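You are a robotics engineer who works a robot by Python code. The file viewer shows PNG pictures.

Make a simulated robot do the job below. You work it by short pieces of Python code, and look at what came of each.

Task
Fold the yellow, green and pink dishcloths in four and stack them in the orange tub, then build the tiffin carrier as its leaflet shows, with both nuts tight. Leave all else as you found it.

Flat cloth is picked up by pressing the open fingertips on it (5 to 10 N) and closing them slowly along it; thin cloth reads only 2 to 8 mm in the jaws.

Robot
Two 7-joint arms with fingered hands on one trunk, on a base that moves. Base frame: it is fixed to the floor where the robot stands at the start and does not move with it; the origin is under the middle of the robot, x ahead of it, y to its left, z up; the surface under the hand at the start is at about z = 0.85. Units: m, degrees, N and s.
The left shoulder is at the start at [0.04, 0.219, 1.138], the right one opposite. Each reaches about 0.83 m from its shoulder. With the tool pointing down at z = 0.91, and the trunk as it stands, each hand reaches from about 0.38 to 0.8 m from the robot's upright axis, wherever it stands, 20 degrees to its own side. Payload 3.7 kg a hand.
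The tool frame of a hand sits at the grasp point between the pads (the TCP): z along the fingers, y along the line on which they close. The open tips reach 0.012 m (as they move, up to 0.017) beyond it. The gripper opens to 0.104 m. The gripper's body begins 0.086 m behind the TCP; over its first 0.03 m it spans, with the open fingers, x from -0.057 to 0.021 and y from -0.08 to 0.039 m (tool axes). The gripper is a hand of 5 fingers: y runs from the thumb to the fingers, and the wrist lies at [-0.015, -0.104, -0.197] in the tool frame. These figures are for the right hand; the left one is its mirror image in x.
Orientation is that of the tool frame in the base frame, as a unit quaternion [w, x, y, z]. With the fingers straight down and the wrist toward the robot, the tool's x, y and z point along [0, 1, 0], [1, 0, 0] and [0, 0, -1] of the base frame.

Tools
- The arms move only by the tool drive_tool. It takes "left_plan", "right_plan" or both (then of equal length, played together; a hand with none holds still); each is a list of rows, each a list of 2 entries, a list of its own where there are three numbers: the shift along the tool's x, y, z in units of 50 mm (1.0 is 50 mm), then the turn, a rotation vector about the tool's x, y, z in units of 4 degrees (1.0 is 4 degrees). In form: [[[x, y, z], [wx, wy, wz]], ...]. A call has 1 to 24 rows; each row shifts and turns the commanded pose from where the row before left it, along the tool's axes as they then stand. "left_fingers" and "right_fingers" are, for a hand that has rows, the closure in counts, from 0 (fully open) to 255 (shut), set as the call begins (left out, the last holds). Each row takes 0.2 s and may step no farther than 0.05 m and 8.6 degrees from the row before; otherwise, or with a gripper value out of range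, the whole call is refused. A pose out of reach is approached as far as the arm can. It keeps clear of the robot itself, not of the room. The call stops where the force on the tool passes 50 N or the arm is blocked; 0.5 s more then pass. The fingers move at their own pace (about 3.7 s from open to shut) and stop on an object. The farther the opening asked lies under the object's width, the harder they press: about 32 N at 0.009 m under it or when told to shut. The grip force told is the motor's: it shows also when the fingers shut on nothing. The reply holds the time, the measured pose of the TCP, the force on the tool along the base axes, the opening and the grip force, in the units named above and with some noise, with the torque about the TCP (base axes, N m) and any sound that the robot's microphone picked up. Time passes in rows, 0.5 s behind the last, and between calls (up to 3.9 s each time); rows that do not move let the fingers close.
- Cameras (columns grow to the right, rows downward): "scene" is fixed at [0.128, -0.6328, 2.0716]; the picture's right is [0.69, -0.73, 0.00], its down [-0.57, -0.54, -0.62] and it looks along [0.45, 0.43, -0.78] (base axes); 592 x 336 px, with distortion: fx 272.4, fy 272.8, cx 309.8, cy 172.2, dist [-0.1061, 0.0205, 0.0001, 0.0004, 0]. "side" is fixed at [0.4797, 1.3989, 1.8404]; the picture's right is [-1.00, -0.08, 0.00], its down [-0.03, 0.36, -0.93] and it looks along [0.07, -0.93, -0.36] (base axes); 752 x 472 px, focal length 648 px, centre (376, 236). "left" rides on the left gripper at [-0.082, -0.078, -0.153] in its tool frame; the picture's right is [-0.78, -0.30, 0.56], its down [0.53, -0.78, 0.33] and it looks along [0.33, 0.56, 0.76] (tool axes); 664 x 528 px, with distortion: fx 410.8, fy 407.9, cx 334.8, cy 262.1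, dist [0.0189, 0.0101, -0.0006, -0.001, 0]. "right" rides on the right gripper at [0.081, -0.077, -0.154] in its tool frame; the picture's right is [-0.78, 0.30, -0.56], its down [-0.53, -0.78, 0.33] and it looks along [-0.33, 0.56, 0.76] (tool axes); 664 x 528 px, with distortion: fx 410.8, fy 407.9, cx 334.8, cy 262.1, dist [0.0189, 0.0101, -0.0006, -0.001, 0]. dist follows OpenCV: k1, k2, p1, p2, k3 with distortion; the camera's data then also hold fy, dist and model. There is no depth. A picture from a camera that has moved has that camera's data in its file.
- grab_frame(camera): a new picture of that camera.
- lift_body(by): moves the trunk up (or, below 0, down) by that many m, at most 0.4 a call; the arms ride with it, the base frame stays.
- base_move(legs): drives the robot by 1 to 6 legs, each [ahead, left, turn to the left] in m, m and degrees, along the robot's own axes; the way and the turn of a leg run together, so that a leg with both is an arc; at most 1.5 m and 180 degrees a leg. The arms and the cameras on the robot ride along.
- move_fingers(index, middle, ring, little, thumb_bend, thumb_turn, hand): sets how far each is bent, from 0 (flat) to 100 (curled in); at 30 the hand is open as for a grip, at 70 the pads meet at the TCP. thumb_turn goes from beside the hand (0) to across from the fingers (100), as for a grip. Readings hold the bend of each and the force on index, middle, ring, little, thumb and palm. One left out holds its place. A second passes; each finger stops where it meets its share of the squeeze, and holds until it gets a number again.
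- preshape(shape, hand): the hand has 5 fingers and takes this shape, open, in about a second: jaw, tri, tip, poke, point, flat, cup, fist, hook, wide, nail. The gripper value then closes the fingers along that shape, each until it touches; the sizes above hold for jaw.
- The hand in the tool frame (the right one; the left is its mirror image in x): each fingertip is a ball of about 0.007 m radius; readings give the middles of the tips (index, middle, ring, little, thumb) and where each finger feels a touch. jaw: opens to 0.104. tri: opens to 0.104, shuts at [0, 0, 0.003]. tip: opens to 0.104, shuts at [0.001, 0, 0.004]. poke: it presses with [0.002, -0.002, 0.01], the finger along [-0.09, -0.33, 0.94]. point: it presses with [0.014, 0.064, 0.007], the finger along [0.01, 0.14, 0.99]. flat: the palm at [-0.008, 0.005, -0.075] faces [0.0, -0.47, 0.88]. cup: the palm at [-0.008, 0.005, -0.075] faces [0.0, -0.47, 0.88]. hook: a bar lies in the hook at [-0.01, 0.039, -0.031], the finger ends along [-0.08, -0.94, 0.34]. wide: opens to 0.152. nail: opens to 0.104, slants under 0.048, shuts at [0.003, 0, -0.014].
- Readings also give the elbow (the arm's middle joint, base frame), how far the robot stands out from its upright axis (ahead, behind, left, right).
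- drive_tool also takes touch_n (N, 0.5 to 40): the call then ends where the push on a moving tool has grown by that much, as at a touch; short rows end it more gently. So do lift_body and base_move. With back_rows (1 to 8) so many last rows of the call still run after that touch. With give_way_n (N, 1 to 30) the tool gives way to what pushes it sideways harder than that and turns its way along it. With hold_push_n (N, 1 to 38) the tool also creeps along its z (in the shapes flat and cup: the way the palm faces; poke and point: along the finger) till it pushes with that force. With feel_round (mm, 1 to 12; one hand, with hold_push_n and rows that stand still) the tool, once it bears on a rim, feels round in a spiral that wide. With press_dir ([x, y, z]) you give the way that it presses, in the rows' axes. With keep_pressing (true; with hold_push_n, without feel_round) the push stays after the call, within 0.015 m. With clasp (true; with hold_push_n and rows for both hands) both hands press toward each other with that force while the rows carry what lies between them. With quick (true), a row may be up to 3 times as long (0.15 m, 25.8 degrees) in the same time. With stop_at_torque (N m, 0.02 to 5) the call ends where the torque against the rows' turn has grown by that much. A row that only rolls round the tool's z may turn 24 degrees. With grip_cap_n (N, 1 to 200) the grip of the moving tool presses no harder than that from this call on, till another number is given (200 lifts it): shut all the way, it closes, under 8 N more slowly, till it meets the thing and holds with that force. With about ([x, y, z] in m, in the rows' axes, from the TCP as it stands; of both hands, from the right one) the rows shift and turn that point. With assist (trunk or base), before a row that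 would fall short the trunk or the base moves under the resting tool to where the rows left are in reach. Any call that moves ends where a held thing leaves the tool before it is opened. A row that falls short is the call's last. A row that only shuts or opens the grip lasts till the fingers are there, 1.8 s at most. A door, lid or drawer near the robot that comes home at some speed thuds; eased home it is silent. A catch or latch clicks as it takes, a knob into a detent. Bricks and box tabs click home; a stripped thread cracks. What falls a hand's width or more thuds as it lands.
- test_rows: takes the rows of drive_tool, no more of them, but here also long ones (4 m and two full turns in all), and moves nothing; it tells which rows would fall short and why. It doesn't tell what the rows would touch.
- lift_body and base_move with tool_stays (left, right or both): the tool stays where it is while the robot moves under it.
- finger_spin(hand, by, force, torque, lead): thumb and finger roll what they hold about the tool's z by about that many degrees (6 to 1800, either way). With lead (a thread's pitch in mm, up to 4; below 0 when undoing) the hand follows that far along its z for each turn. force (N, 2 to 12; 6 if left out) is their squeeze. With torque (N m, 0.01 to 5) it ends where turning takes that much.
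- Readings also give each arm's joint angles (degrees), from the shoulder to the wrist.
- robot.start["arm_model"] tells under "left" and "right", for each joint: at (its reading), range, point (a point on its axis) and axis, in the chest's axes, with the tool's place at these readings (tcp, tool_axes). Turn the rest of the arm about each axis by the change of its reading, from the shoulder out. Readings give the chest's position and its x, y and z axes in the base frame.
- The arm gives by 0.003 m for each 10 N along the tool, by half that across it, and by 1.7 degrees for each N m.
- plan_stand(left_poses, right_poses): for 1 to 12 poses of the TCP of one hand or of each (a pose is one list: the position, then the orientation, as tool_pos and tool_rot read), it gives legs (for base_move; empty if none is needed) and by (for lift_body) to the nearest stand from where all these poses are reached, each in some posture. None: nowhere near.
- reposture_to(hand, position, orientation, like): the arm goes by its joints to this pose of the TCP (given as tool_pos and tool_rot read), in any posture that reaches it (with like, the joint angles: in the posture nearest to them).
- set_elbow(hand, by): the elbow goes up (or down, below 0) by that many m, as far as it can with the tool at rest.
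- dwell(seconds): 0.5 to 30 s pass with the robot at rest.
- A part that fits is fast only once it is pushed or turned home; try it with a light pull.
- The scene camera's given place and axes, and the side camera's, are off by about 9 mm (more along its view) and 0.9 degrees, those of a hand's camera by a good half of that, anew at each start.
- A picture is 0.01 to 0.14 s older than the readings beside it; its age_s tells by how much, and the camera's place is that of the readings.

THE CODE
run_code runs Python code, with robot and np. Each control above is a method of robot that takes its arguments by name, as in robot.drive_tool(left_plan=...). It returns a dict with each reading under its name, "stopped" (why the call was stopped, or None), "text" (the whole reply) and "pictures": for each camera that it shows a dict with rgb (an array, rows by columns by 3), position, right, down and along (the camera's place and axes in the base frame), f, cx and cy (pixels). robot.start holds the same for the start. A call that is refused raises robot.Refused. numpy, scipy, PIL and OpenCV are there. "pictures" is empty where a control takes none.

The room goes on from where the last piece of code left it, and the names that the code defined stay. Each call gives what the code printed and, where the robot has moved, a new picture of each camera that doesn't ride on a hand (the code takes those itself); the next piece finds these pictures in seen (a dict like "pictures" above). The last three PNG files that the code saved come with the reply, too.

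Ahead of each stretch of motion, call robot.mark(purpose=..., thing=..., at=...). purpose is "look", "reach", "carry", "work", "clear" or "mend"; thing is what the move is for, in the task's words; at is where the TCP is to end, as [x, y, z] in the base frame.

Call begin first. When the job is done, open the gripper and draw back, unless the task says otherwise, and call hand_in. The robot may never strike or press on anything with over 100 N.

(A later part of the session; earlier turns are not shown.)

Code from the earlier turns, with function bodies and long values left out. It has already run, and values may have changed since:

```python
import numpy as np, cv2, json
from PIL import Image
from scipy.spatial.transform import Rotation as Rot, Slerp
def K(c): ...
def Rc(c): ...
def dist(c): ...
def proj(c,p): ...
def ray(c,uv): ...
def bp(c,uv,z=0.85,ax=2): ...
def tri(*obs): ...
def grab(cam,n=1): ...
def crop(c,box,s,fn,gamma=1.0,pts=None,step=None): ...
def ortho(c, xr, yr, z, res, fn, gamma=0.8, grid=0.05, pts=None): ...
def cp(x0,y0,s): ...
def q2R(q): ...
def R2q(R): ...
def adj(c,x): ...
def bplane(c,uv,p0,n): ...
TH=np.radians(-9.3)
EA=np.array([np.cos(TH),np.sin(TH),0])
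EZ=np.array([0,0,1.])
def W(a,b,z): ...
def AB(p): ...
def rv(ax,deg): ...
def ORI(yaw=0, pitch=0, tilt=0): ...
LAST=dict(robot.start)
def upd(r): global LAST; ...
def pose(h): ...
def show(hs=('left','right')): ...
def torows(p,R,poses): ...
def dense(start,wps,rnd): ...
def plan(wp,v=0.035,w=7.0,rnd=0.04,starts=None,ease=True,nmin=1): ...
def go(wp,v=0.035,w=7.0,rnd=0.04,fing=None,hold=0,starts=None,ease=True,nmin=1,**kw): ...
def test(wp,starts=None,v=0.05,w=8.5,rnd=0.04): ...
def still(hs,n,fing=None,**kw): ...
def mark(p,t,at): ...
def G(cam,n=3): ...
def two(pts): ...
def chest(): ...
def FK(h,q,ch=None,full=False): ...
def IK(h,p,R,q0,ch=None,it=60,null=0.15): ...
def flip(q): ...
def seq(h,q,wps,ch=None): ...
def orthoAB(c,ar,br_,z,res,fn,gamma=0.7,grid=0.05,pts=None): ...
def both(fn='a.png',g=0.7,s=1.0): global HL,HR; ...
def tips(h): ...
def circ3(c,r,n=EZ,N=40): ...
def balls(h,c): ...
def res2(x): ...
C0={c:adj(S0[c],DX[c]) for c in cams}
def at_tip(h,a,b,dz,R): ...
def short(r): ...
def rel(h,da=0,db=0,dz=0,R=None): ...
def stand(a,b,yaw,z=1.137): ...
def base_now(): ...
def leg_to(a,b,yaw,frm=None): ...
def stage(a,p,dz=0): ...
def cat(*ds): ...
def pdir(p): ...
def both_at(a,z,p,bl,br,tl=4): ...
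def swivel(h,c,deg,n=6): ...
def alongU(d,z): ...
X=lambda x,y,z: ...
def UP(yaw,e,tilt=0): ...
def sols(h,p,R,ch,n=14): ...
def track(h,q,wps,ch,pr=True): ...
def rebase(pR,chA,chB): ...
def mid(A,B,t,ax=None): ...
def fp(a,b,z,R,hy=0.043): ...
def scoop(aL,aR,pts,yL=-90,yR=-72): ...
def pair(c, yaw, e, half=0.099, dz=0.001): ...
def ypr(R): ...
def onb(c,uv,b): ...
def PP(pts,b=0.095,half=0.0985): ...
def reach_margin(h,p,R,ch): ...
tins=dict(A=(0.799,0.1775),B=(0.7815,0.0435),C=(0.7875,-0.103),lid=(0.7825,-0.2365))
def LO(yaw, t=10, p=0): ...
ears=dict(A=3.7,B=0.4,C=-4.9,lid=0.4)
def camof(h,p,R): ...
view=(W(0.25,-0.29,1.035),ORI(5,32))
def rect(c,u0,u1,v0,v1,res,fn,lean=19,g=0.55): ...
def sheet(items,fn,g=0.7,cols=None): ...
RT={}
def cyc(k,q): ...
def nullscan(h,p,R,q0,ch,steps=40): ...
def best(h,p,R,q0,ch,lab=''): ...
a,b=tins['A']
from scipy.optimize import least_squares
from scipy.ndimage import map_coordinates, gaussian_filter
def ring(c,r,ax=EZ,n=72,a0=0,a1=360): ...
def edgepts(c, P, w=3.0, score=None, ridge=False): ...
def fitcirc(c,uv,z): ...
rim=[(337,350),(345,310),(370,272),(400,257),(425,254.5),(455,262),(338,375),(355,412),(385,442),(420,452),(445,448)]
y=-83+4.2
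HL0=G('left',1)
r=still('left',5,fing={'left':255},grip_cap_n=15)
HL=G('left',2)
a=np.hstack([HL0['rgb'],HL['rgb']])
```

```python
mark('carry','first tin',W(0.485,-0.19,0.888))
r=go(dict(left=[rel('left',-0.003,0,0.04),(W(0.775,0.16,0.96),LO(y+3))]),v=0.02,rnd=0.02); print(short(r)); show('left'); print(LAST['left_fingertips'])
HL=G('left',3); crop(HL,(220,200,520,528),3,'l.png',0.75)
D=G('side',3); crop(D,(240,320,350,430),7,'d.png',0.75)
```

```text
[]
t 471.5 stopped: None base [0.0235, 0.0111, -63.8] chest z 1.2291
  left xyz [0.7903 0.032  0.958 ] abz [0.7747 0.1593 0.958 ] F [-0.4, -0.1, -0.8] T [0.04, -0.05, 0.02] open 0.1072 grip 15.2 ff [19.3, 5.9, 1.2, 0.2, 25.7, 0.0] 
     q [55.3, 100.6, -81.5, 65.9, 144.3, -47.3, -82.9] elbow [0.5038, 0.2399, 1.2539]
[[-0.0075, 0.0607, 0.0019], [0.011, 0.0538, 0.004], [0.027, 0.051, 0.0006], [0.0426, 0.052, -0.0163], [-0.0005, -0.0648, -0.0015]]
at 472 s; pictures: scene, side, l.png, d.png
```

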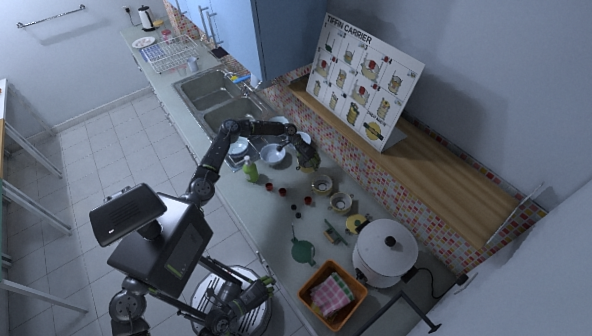

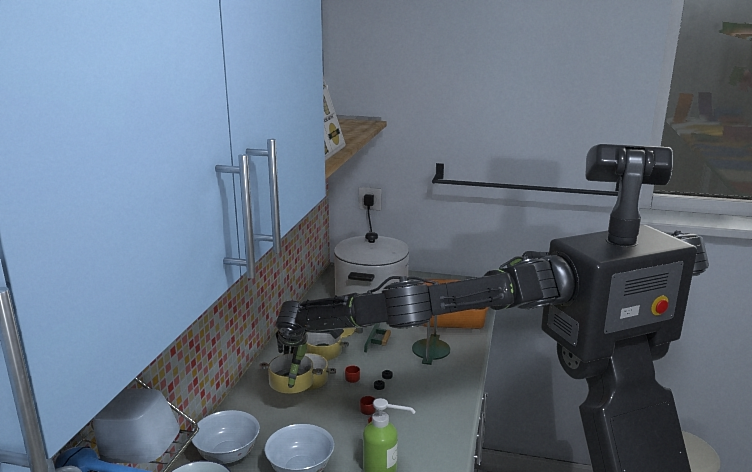

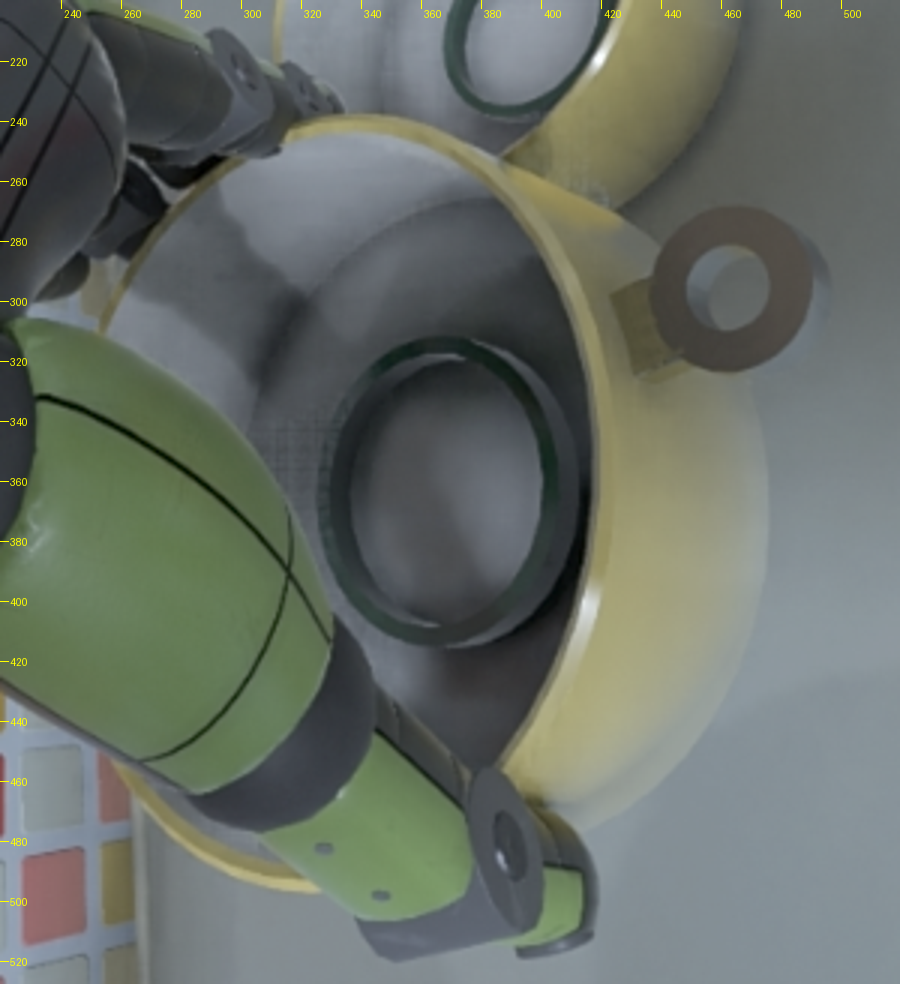

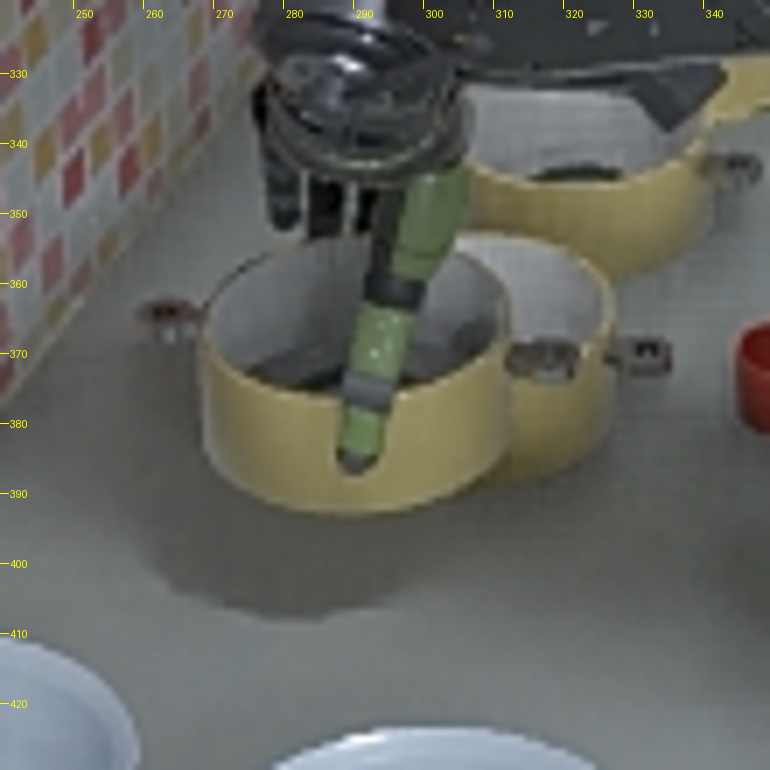

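```python
def circres(c,uv,cen,ax,r):
    d=ray(c,uv); t=((cen-c['position'])@ax)/(d@ax); P=c['position']+d*t[:,None]
    return (np.linalg.norm(P-cen,axis=1)-r)
def frame(x,R0_): return x[:3],Rot.from_rotvec(x[3:6]).as_matrix()@R0_
# tin frame: origin at the ear-top level on the axis, x toward the near (index-side) ear, z up
TM=dict(rim=(0.010,0.0545),rin=(0.010,0.0525),ring=(-0.026,0.0257),ear=0.0701)
def fit_tin(obs,p0,R0_,prior=0.02):
    def f(x):
        p,R_=frame(x,R0_); o=[]
        for c,kind,uv in obs:
            if kind in TM and kind!='ear':
                z,r=TM[kind]; o+=list(circres(c,uv,p+R_[:,2]*z,R_[:,2],r))
            else:
                s=1 if kind=='earN' else -1; P=p+R_[:,0]*s*TM['ear']; dist_=(P-c['position'])@c['along']
                o+=list((proj(c,P)[0]-np.array(uv))*dist_/410*2)
        return np.r_[o,prior*x[3:5]]
    s=least_squares(f,np.r_[p0,0,0,0],loss='soft_l1',f_scale=0.0004); p,R_=frame(s.x,R0_); return p,R_,f(s.x)
def Rz_ab(deg): return rv(EZ,np.degrees(TH)+deg)
obs=[(HL,'rim',[(255,308),(265,283),(280,264),(320,240.5),(340,237.3),(360,240),(262,458),(280,480),(300,492),(322,496.5)]),
     (HL,'rin',[(414.5,330),(416,360),(412,395),(400,428),(386,453),(400,288),(385,264)]),(HL,'earN',(462.7,295.7)),
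     (HL,'ring',[(326,365),(345,322),(368,312),(390,322),(346,408),(368,414.5)])]
p,Rt,res=fit_tin(obs,pose('left')[0],Rz_ab(187),prior=0.005); print(AB(p),np.round(AB(Rt[:,2]),3),np.degrees(np.arctan2(AB(Rt[:,0])[1],AB(Rt[:,0])[0])),np.round(res*1000,1))
ph,Rh=pose('left'); INH=(Rh.T@(p-ph),Rh.T@Rt); print(INH[0])
def hand_for(p,Rt,inh): Rh=Rt@inh[1].T; return (p-Rh@inh[0],Rh)
rodyaw=np.degrees(np.arctan2(*(AB(RT['Rt'])-AB(RT['Lt']))[[1,0]])); print(rodyaw)
tg=hand_for(W(0.4855,-0.192,1.06),Rz_ab(rodyaw),INH); print(AB(tg[0]),ypr(tg[1]),ypr(LO(7)))
crop(HL,(220,200,520,528),3,'l.png',0.75,pts=np.r_[ring(p+Rt[:,2]*0.01,0.0545,Rt[:,2]),ring(p+Rt[:,0]*0.0701,0.01,Rt[:,2],24),ring(p-Rt[:,2]*0.026,0.0257,Rt[:,2],36),ring(p-Rt[:,2]*0.037,0.0545,Rt[:,2])])
```

```text
[0.7829 0.1649 0.961 ] [-0.014  0.004  1.   ] -174.95756843609473 [-2.   0.5  0.5 -0.2  0.3  0.9 -0.5  0.1  0.1  0.2  0.2  0.   0.1 -0.2  0.1 -0.3  0.3  0.2 -0.1  0.3 -1.1 -0.7 -1.  -0.2 -0.3 -0.  -0.1]
[ 0.0097 -0.0034 -0.0014]
-89.64301158442969
[ 0.4904 -0.2006  1.0571] (array([ 0.99,  0.16, -0.01]), array([-0.03,  0.16, -0.99])) (array([0.99, 0.12, 0.  ]), array([-0.02,  0.17, -0.98]))
at 472 s; pictures: l.png
```

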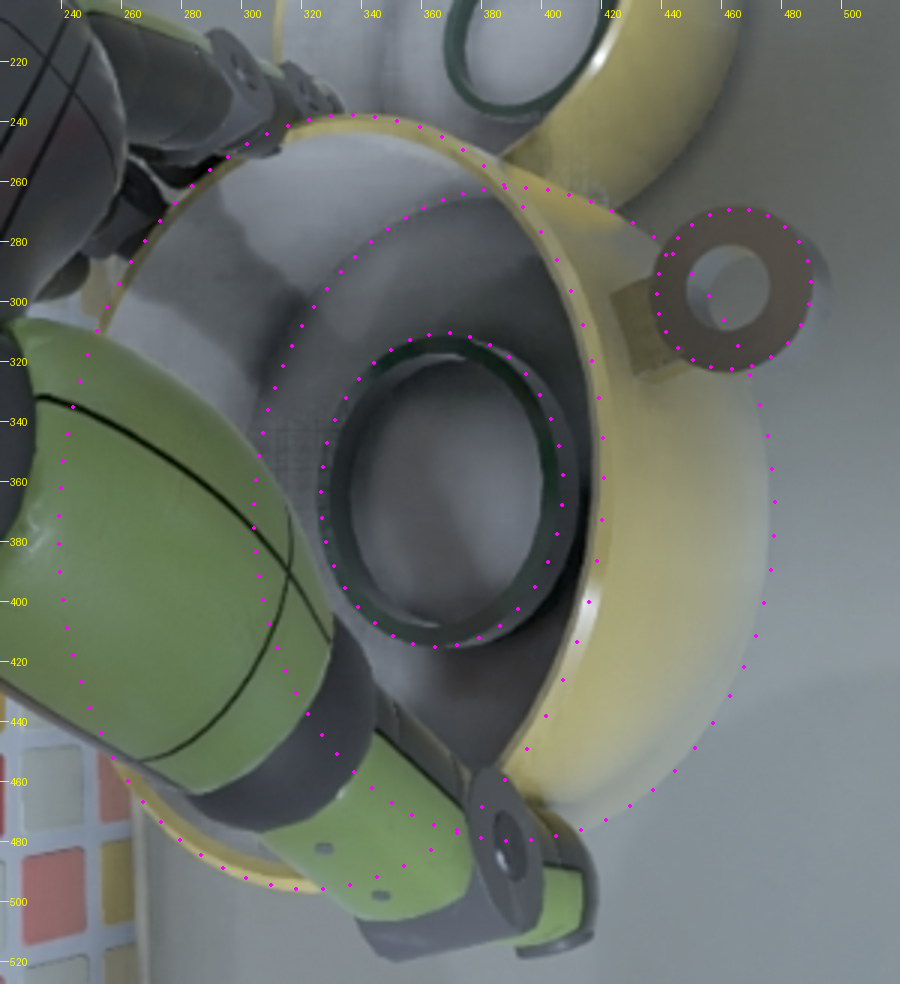

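```python
wp=dict(left=[(W(0.66,0.0,1.07),LO(-40)),(tg[0]+W(0.02,0.01,0.04),tg[1]),tg])
r=go(wp,v=0.035,w=7,rnd=0.03,hold=1); print(short(r)); show()
HL=G('left',3); HR=G('right',3); both('a.png')
```

```text
[]
t 475.9 stopped: None base [0.0235, 0.0111, -63.8] chest z 1.2299
  left xyz [ 0.4517 -0.277   1.0552] abz [ 0.4905 -0.2004  1.0552] F [0.2, 0.1, -0.6] T [-0.02, 0.07, -0.01] open 0.1074 grip 15.1 ff [13.6, 6.4, 2.3, 0.0, 22.7, 0.0] 
     q [-55.4, 146.3, 50.0, 110.6, 87.3, -93.5, 126.9] elbow [0.4839, -0.0619, 1.3751]
  right xyz [ 0.2044 -0.3227  1.0385] abz [ 0.2539 -0.2854  1.0385] F [0.0, 0.2, -0.1] T [-0.02, 0.0, -0.04] open 0.0287 grip 0.1 ff [0.0, 0.0, 0.0, 0.1, 0.0, 0.0] 
     q [61.2, 49.2, -77.3, 134.7, 31.9, -34.7, 41.5] elbow [-0.2731, -0.4, 1.127]
at 476 s; pictures: scene, side, a.png
```

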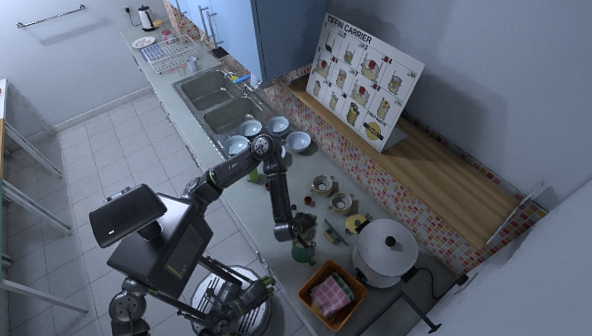

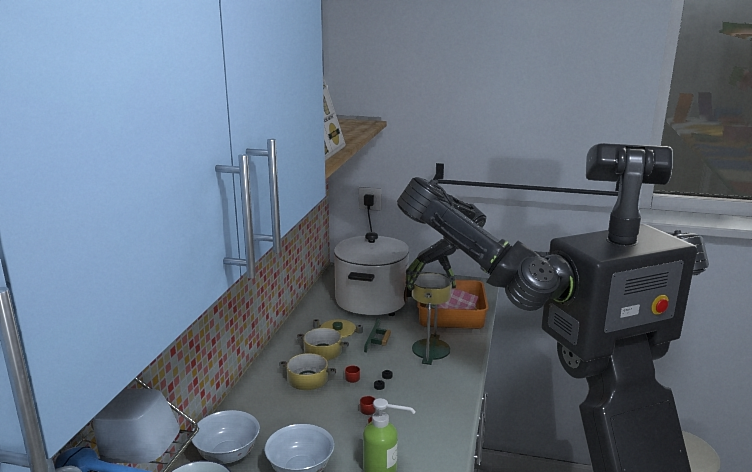

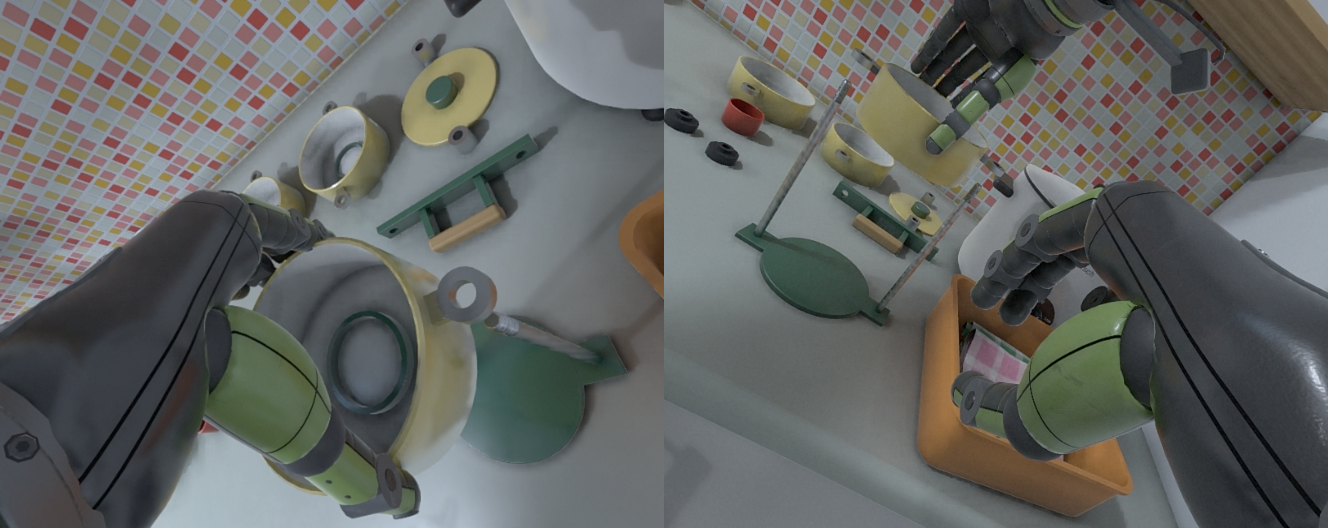

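```python
D=G('side',6); HL=G('left',4); HR=G('right',4)
sheet([(HL,(478,308),40,6),(HR,(192,68),32,7.5),(HR,(325,182),32,7.5),(D,(432,290),24,10)],'a.png',cols=2)
```

```text
at 476 s; pictures: _x.png, a.png
```

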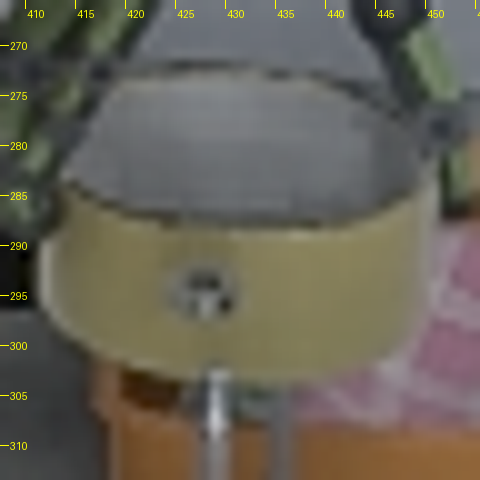

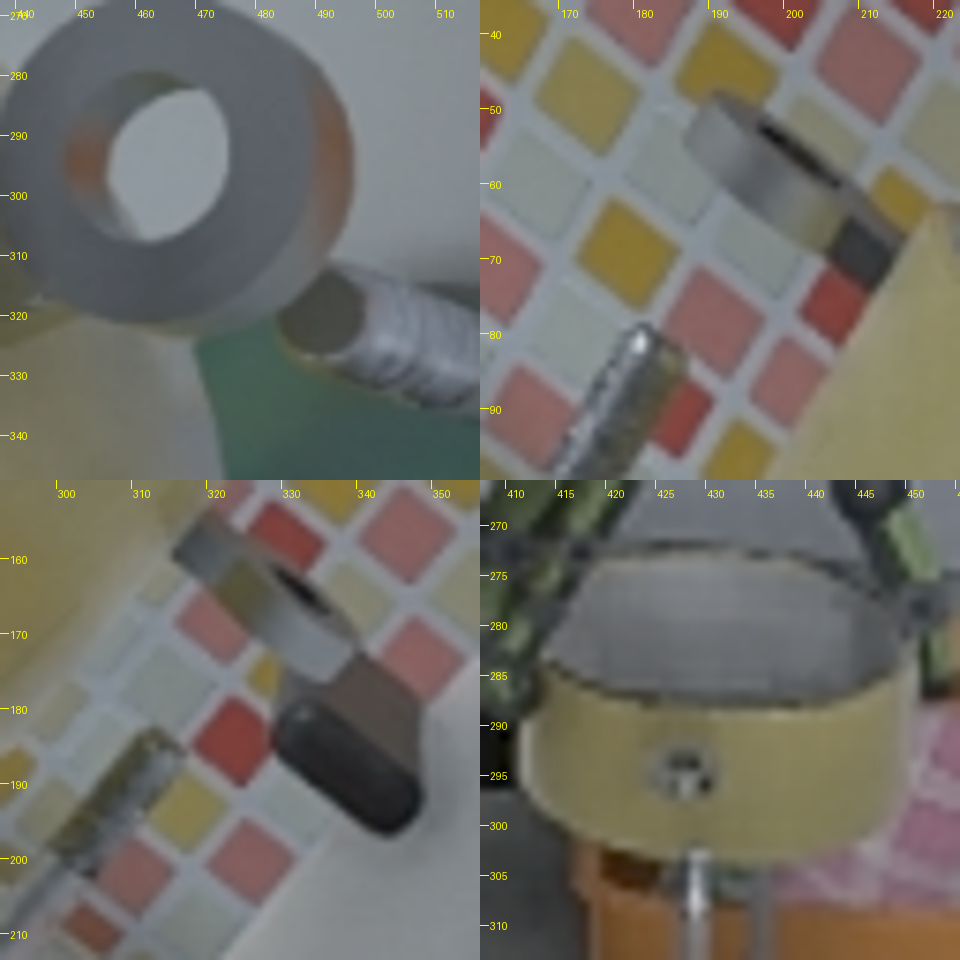

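```python
def offs(c1,e1,t1,c2,e2,t2,lab=''):
    pe,r1=tri((c1,e1),(c2,e2)); pt,r2=tri((c1,t1),(c2,t2))
    d=AB(pe)-AB(pt); print(lab,'part',AB(pe),r1,'tip',AB(pt),r2,'offset mm',np.round(d*1000,1)); return d
dR=offs(HL,(461.8,293.5),(490.8,319.2),HR,(331.5,163.8),(315,185),'R')
dL=offs(D,(428,293.7),(429.2,302.5),HR,(202,56.8),(184.3,81.5),'L')
ph,Rh=pose('left'); pt_=ph+Rh@INH[0]; Rt_=Rh@INH[1]; print('model ears',AB(pt_+Rt_[:,0]*0.0701),AB(pt_-Rt_[:,0]*0.0701),AB(Rt_[:,2]))
print('foot',AB(bp(HL,(590,355.5),0.854)[0]),'tip by L',AB(bp(HL,(490.8,319.2),1.037)[0]))
test(dict(left=[rel('left',0,0,-0.17)]))
```

```text
R part [ 0.4862 -0.2606  1.058 ] [0.0006 0.0006] tip [ 0.48   -0.2598  1.0341] [0.0001 0.0001] offset mm [ 6.2 -0.8 23.9]
L part [ 0.4858 -0.1202  1.0601] [0.0002 0.0002] tip [ 0.4815 -0.119   1.0348] [0. 0.] offset mm [ 4.3 -1.2 25.3]
model ears [ 0.4858 -0.2618  1.058 ] [ 0.4856 -0.1216  1.0583] [-0.0051 -0.0024  1.    ]
foot [ 0.4817 -0.2564  0.854 ] tip by L [ 0.4791 -0.2608  1.037 ]
left hand would fall short: row 2, 3, 4 (row 2: joint 1, 2 at its end (1 is at the shoulder); short by 0.01 m and 0.0 degrees; another posture of the arm reaches the last pose; with assist the robot looks for a place from which the rows are in reach)
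left fingertips at the last pose, as now bent (base frame): [[0.51, -0.283, 0.881], [0.506, -0.265, 0.883], [0.501, -0.249, 0.889], [0.503, -0.237, 0.908], [0.386, -0.278, 0.886]]
at 476 s; pictures: scene, side
```

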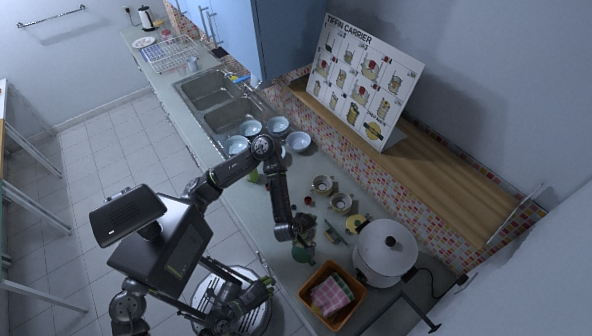

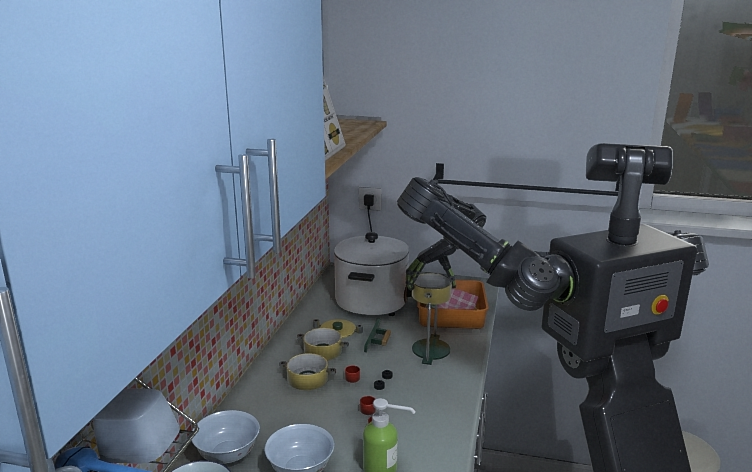

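```python
def corr(h,cen,dL,dR,dz,k=1.0,kyaw=1.0,level=0):
    p,R=pose(h); th=-np.degrees((dR[0]-dL[0])/0.1402)*kyaw; M=rv(EZ,th)
    if level: M=rv(EA,-np.degrees((dL[2]-dR[2])/0.1402)*level)@M
    m=(dL+dR)/2; return (cen+M@(p-cen)+W(-m[0]*k,-m[1]*k,dz),M@R)
tgt=corr('left',pt_,dL,dR,-0.0135,kyaw=0.8)
r=go(dict(left=[tgt]),v=0.008,hold=1); print(short(r)); show('left')
D=G('side',6); HL=G('left',4); HR=G('right',4)
sheet([(HL,(468,300),32,7.5),(HR,(187,75),24,10),(HR,(318,180),24,10),(D,(430,298),12,20)],'a.png',cols=2)
```

```text
[]
t 476.9 stopped: None base [0.0235, 0.0111, -63.8] chest z 1.2299
  left xyz [ 0.4463 -0.2746  1.0414] abz [ 0.4848 -0.1989  1.0414] F [-0.2, -0.1, -0.7] T [0.01, 0.01, -0.01] open 0.1072 grip 15.0 ff [15.2, 6.4, 2.4, 0.1, 23.5, 0.1] 
     q [-56.7, 146.8, 49.4, 111.8, 86.3, -92.4, 128.9] elbow [0.4839, -0.067, 1.37]
at 477 s; pictures: scene, side, _x.png, a.png
```

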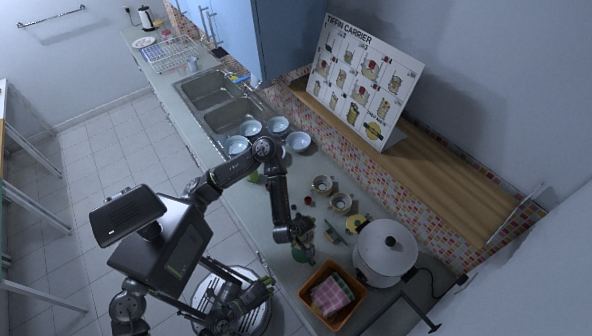

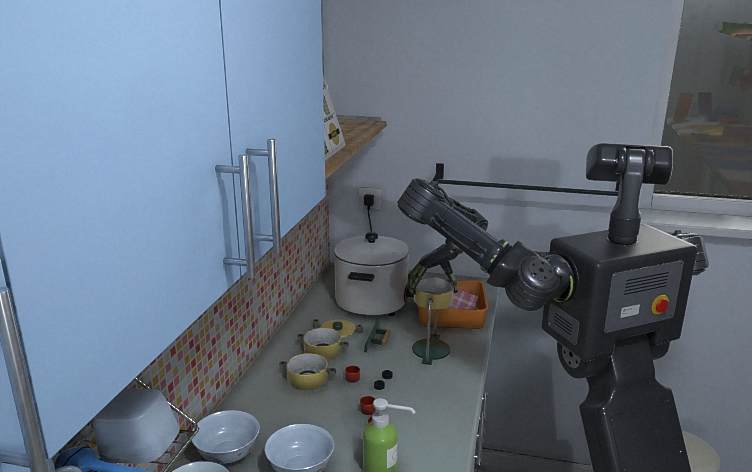

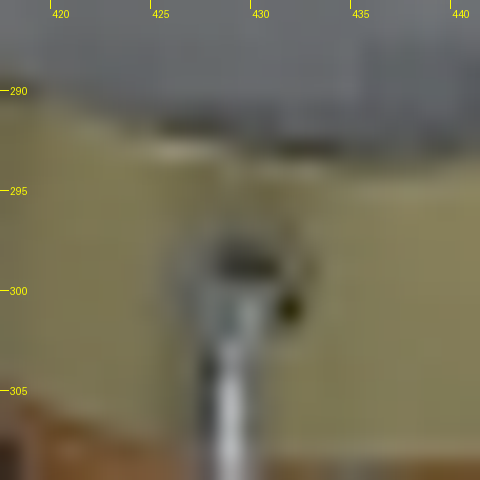

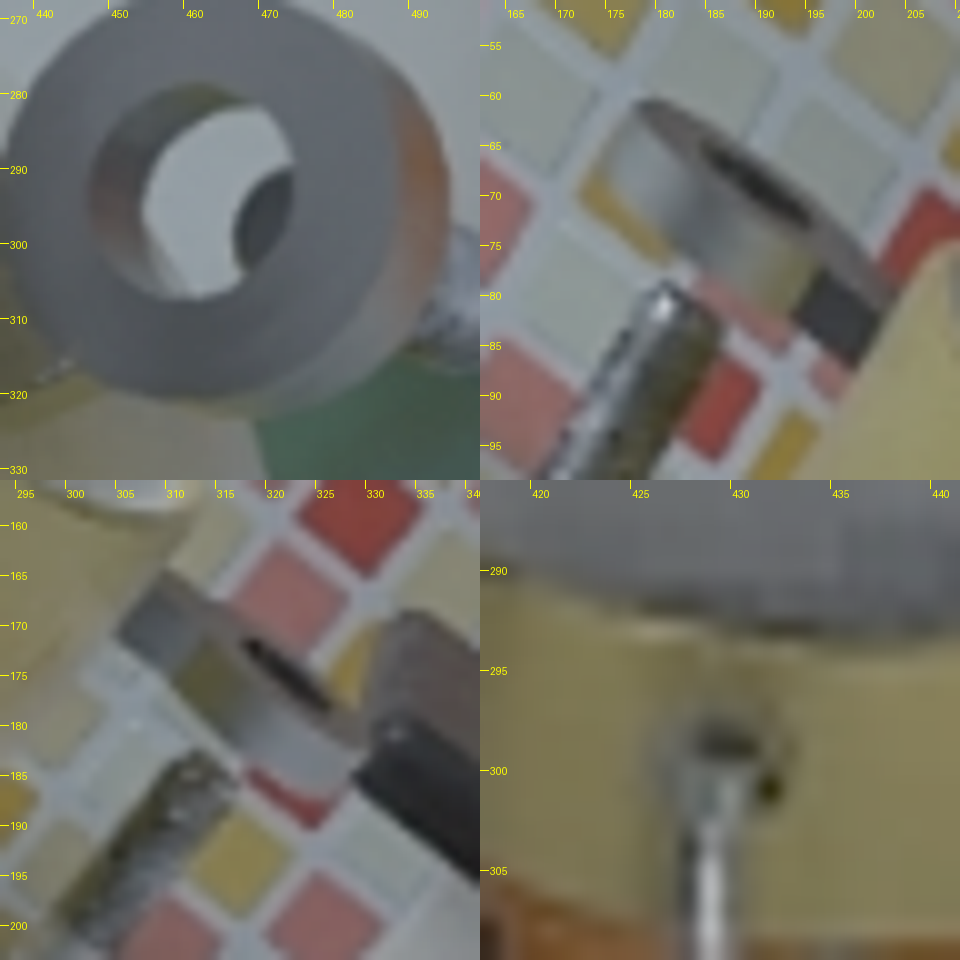

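```python
dR=offs(HL,(461,293),(474.5,298.3),HR,(322.3,175),(315,185),'R')
dL=offs(D,(429.7,298.7),(429.0,302.5),HR,(190.3,69.3),(184.1,81.5),'L')
```

```text
R part [ 0.4796 -0.2597  1.0458] [0.0006 0.0006] tip [ 0.4797 -0.26    1.0341] [0.0003 0.0003] offset mm [-0.1  0.2 11.7]
L part [ 0.4804 -0.1186  1.0466] [0. 0.] tip [ 0.482  -0.1188  1.0347] [0.0001 0.0001] offset mm [-1.5  0.2 11.9]
at 477 s; pictures: none, as the robot has not moved
```

```python
ph,Rh=pose('left'); pt_=ph+Rh@INH[0]
dL2=dL*np.array([0.6,1,1])
t1=corr('left',pt_,dL2,dR,-0.003); t2=(t1[0]-0.02*EZ,t1[1])
r=go(dict(left=[t1,t2]),v=0.004,rnd=0.001,touch_n=3); print(short(r)); show('left'); print(r['text'][:300])
HL=G('left',2); HR=G('right',2)
sheet([(HL,(468,300),40,6),(HR,(187,85),40,6),(HR,(315,185),40,6)],'a.png')
```

```text
[]
t 478.7 stopped: None base [0.0235, 0.0111, -63.8] chest z 1.2293
  left xyz [ 0.4468 -0.2752  1.0187] abz [ 0.4854 -0.1994  1.0187] F [0.1, 0.3, -0.5] T [-0.04, 0.05, -0.03] open 0.1085 grip 14.6 ff [19.1, 6.0, 1.3, 0.0, 25.9, 0.0] 
     q [-59.9, 147.0, 49.0, 111.7, 83.8, -91.2, 130.7] elbow [0.4871, -0.0749, 1.3561]
clock: 478.7
left_tool_pos: [0.4468, -0.2752, 1.0187]
left_tool_rot: [-0.058, 0.709, 0.7, 0.057]
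left_ft_force: [0.1, 0.3, -0.5]
left_ft_torque: [-0.04, 0.05, -0.03]
left_opening: 0.1085
left_gripper_force: 14.6
left_shape: wide
left_bend: [28.0, 34.0, 37.0, 37.0, 17.0, 97.0]
left_finger forces: [19
at 479 s; pictures: scene, side, _x.png, a.png
```

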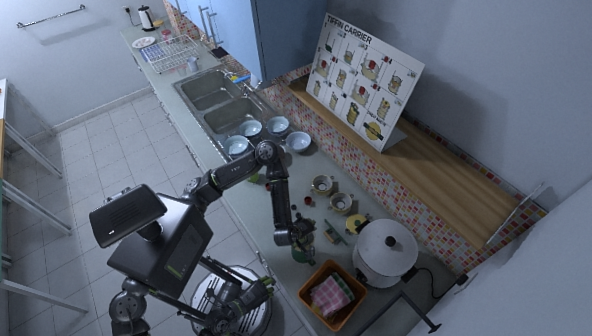

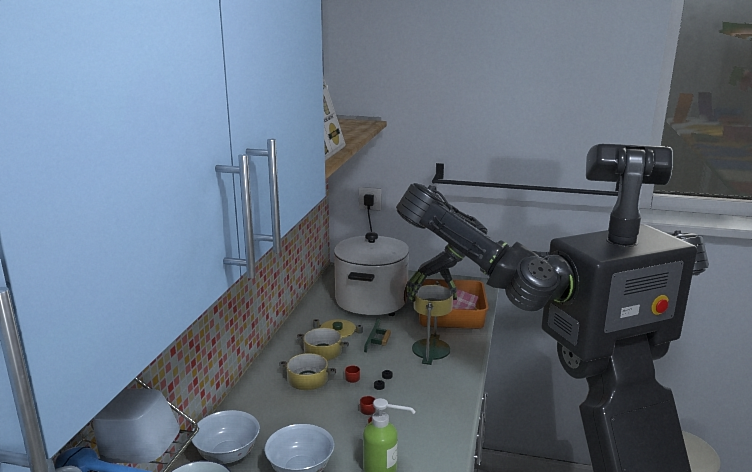

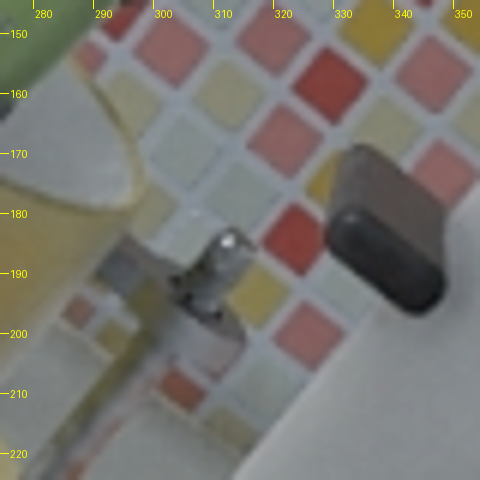

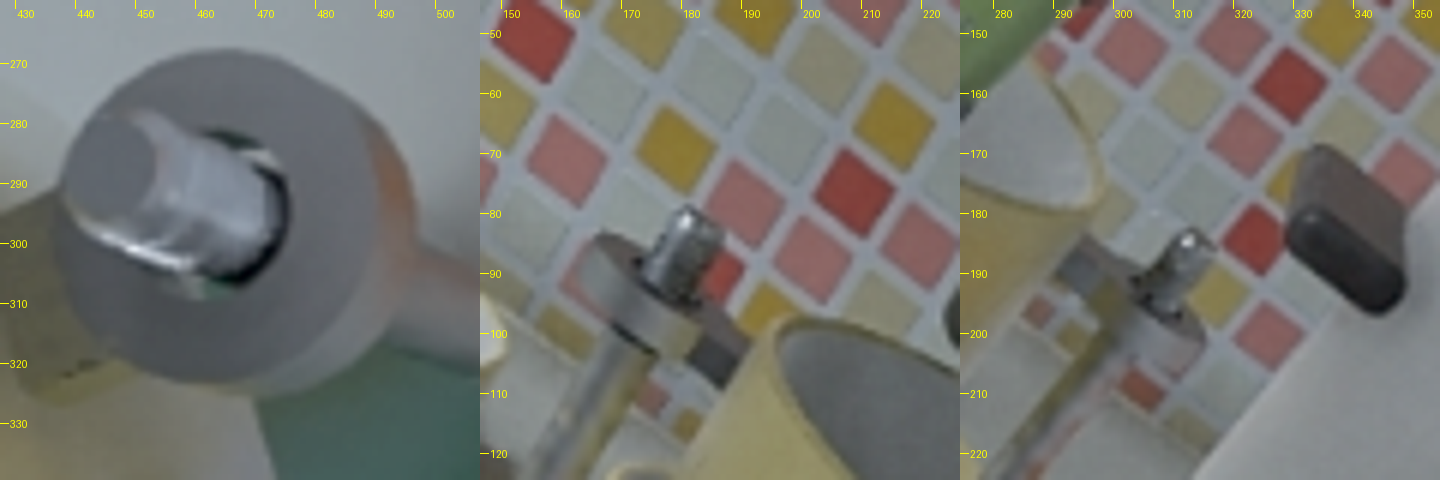

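```python
r=upd(robot.lift_body(by=-0.137,touch_n=3)); print(r['stopped']); show()
both('a.png'); D=G('side',3); crop(D,(390,270,480,375),8,'d.png',0.75)
```

```text
the force on the tool changed by as much as was asked; the commanded pose is now the measured one
t 487.2 stopped: the force on the tool changed by as much as was asked; the commanded pose is now the measured one base [0.0235, 0.0111, -63.8] chest z 1.0992
  left xyz [ 0.446  -0.2751  0.8875] abz [ 0.4846 -0.1994  0.8875] F [0.2, 0.4, 0.0] T [-0.04, 0.09, -0.05] open 0.1085 grip 15.5 ff [15.1, 6.0, 1.8, 0.0, 22.6, 0.1] 
     q [-60.9, 146.6, 50.1, 111.4, 83.3, -92.0, 130.6] elbow [0.489, -0.0751, 1.222]
  right xyz [ 0.2032 -0.3226  0.9063] abz [ 0.2527 -0.2855  0.9063] F [0.3, 0.0, 0.0] T [-0.01, 0.04, -0.01] open 0.0287 grip 0.0 ff [0.0, 0.0, 0.1, 0.0, 0.0, 0.1] 
     q [60.9, 49.3, -77.1, 134.5, 32.0, -34.5, 41.2] elbow [-0.274, -0.4, 0.9961]
at 487 s; pictures: scene, side, a.png, d.png
```

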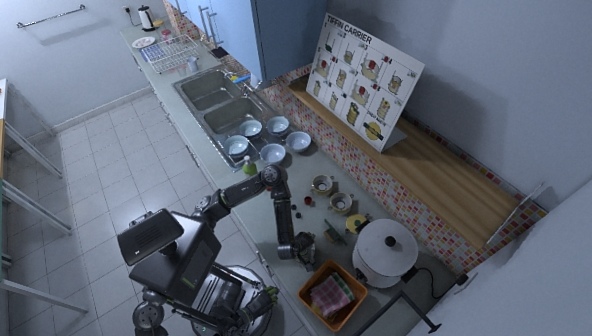

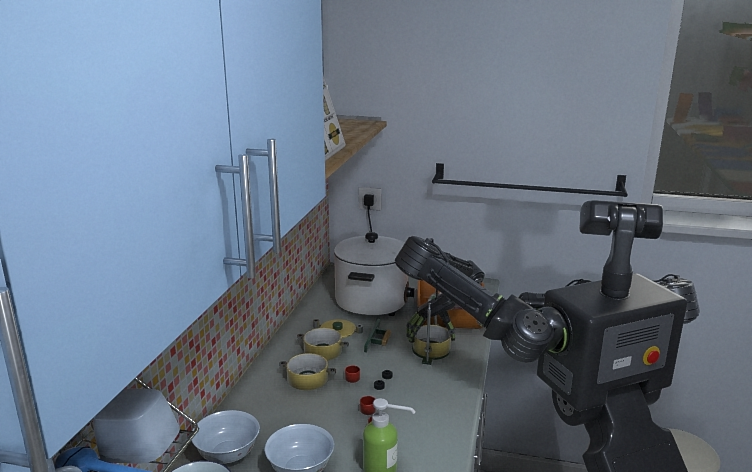

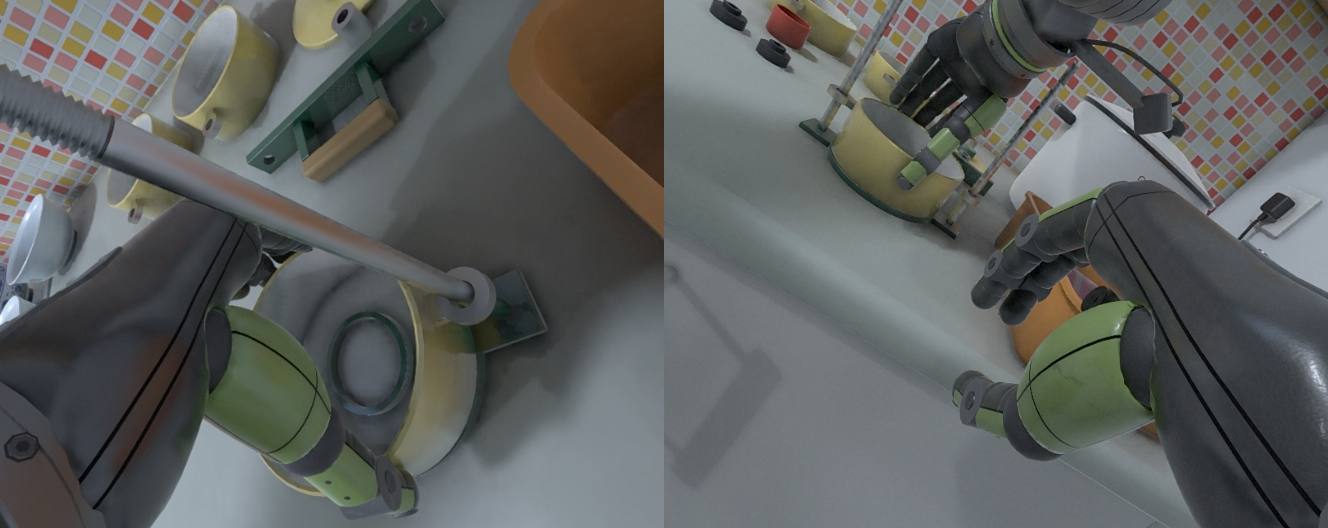

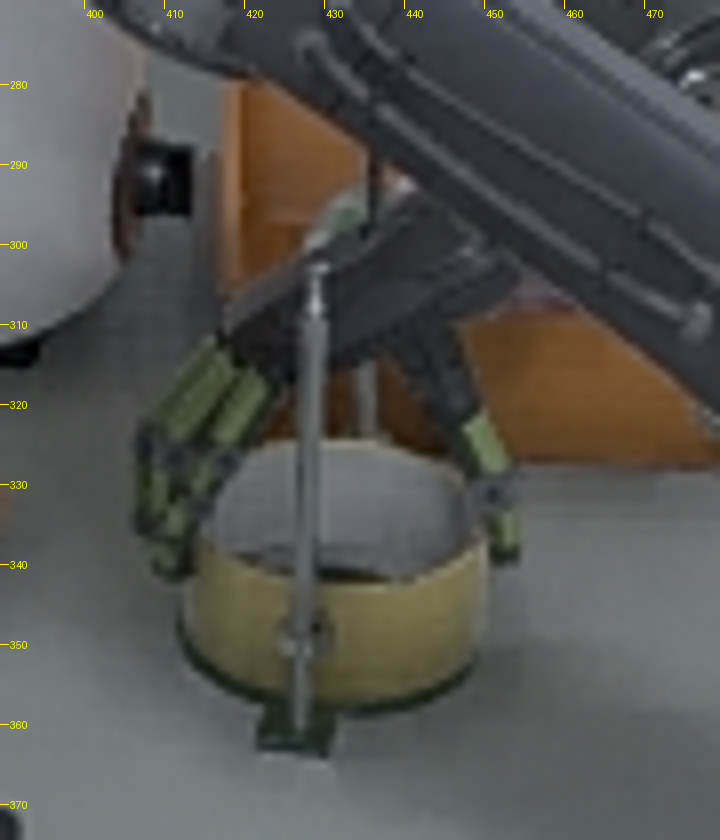

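```python
cups=[(0.663,0.016),(0.587,0.141),(0.548,0.213)]
mark('clear','first tin',W(0.485,-0.199,1.07))
r=still('left',3,fing={'left':42}); print(LAST['left_opening'],LAST['left_finger forces'],LAST['left_ft_force'])
up=rel('left',0,0,0.185)
wp=dict(left=[rel('left',0,0,0.05),up,(W(0.56,-0.09,1.075),LO(0,8))],right=[rel('right',0,0,0.03),rel('right',0,0,0.11),view])
test(wp)
r=go(wp,v=0.035,w=7,rnd=0.025); print(short(r)); show()
r=upd(robot.preshape(shape='tri',hand='left'))
mark('reach','first cup',W(*cups[0],0.872))
wp=dict(left=[(W(cups[0][0]-0.01,cups[0][1]-0.01,0.98),LO(-5,8)),(W(*cups[0],0.925),LO(-5,8))])
test(wp)
r=go(wp,v=0.035,w=7,rnd=0.03,fing={'left':100}); print(short(r)); show('left')
HL=G('left',3); HR=G('right',2); both('a.png')
```

```text
0.1256 [0.0, 0.1, 0.0, 0.2, 0.0, 0.0] [0.4, 0.1, 0.8]
every row is in reach
left fingertips at the last pose, as now bent (base frame): [[0.606, -0.196, 1.078], [0.609, -0.179, 1.079], [0.613, -0.163, 1.084], [0.611, -0.151, 1.107], [0.468, -0.168, 1.078]]
right fingertips at the last pose, as now bent (base frame): [[0.222, -0.318, 1.043], [0.221, -0.335, 1.043], [0.164, -0.348, 1.078], [0.159, -0.36, 1.083], [0.184, -0.324, 1.021]]
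[]
t 491.7 stopped: None base [0.0235, 0.0111, -63.8] chest z 1.0987
  left xyz [ 0.5387 -0.1782  1.0748] abz [ 0.5604 -0.0888  1.0748] F [0.1, 0.3, 0.7] T [-0.03, 0.05, -0.03] open 0.1256 grip 0.0 ff [0.0, 0.0, 0.0, 0.1, 0.0, 0.0] 
     q [-21.3, 124.0, 40.3, 115.7, 88.1, -99.8, 92.3] elbow [0.5009, 0.1119, 1.2691]
  right xyz [ 0.2013 -0.3256  1.0351] abz [ 0.2513 -0.2888  1.0351] F [0.3, 0.3, -0.1] T [-0.03, 0.02, -0.06] open 0.0287 grip 0.1 ff [0.1, 0.1, 0.1, 0.1, 0.1, 0.0] 
     q [82.7, 48.8, -70.1, 136.2, 58.0, -44.0, 40.7] elbow [-0.261, -0.422, 1.0782]
every row is in reach
left fingertips at the last pose, as now bent (base frame): [[0.71, -0.115, 0.921], [0.716, -0.098, 0.922], [0.654, -0.074, 0.982], [0.656, -0.064, 0.988], [0.598, -0.077, 0.924]]
[]
t 495.8 stopped: None base [0.0235, 0.0111, -63.8] chest z 1.0996
  left xyz [ 0.6563 -0.0919  0.9245] abz [0.6625 0.0154 0.9245] F [-0.1, 0.3, 0.7] T [-0.03, 0.04, -0.03] open 0.064 grip 0.0 ff [0.1, 0.0, 0.0, 0.1, 0.1, 0.0] 
     q [-14.9, 80.7, 26.0, 117.8, 49.1, -96.9, 63.4] elbow [0.5191, 0.2071, 1.0549]
at 496 s; pictures: scene, side, a.png
```

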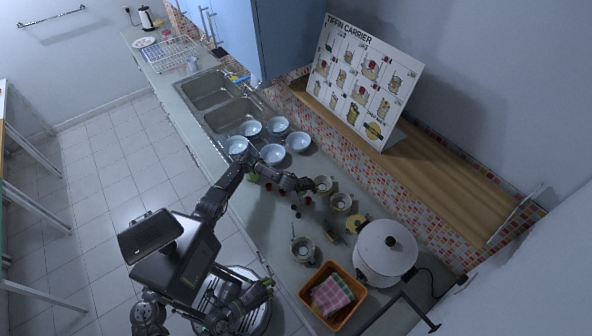

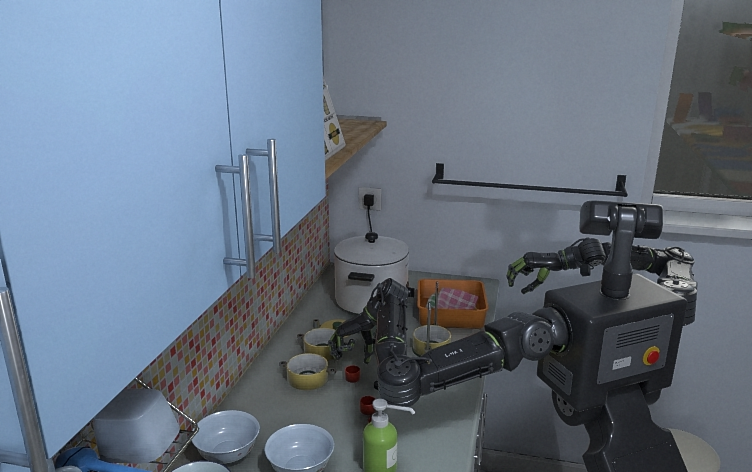

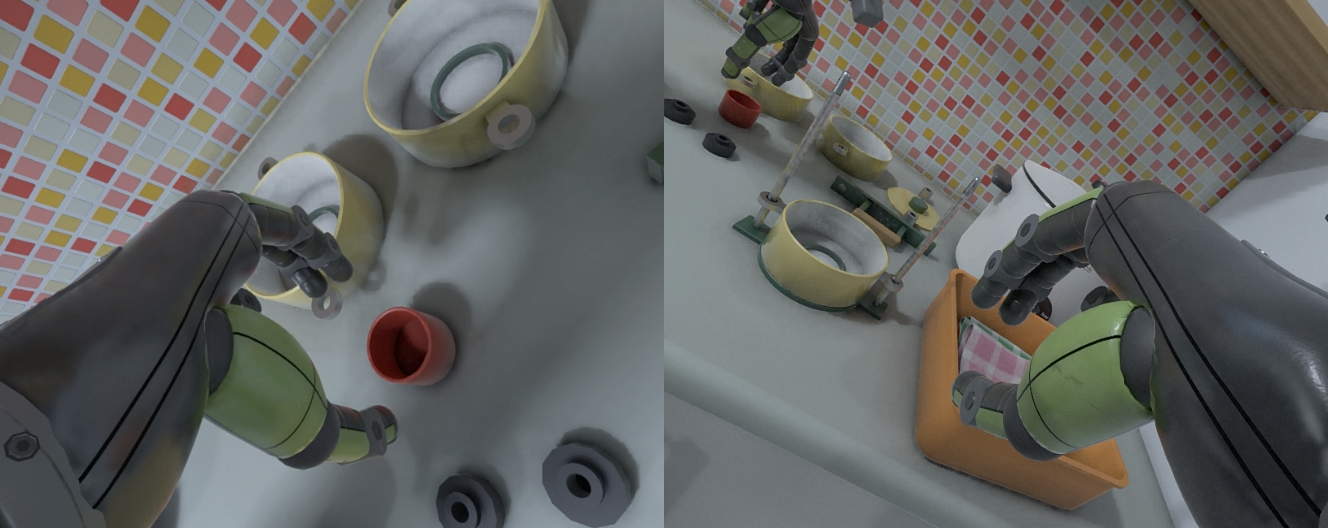

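```python
D=G('side',4); S=G('scene',4)
a=crop(D,(340,330,450,472),6,'/tmp/_x.png',0.8); b=crop(C0['side'],(340,330,450,472),6,'/tmp/_x.png',0.8)
im=Image.new('RGB',(a.size[0]*2,a.size[1])); im.paste(a,(0,0)); im.paste(b,(a.size[0],0)); im.save('d.png')
print(AB(np.array(LAST['left_elbow'])))
o=nullscan('left',*pose('left'),np.array(LAST['left_joint angles']),chest())
for q,e,m in sorted(o,key=lambda x:x[1][2])[::5]: print(np.round(q),np.round(e,2),round(m))
```

```text
[0.4788 0.2883 1.0549]
[  11.   58.   17.  118.   29. -113.   43.] [0.47 0.23 0.94] 2
[   1.   73.   16.  118.   43. -104.   57.] [0.48 0.27 1.01] 11
[-15.  82.  25. 118.  50. -96.  64.] [0.48 0.29 1.06] 19
[-37.  85.  44. 118.  52. -93.  67.] [0.48 0.29 1.08] 22
[-59.  87.  64. 118.  53. -91.  69.] [0.48 0.29 1.09] 7
[-64.  87.  70. 118.  54. -91.  69.] [0.48 0.29 1.09] 2
[-64.  87.  70. 118.  54. -91.  69.] [0.48 0.29 1.09] 2
[-64.  87.  70. 118.  54. -91.  69.] [0.48 0.29 1.09] 2
[-64.  87.  70. 118.  54. -91.  69.] [0.48 0.29 1.09] 2
[-64.  87.  70. 118.  54. -91.  69.] [0.48 0.29 1.09] 2
at 496 s; pictures: _x.png, d.png
```

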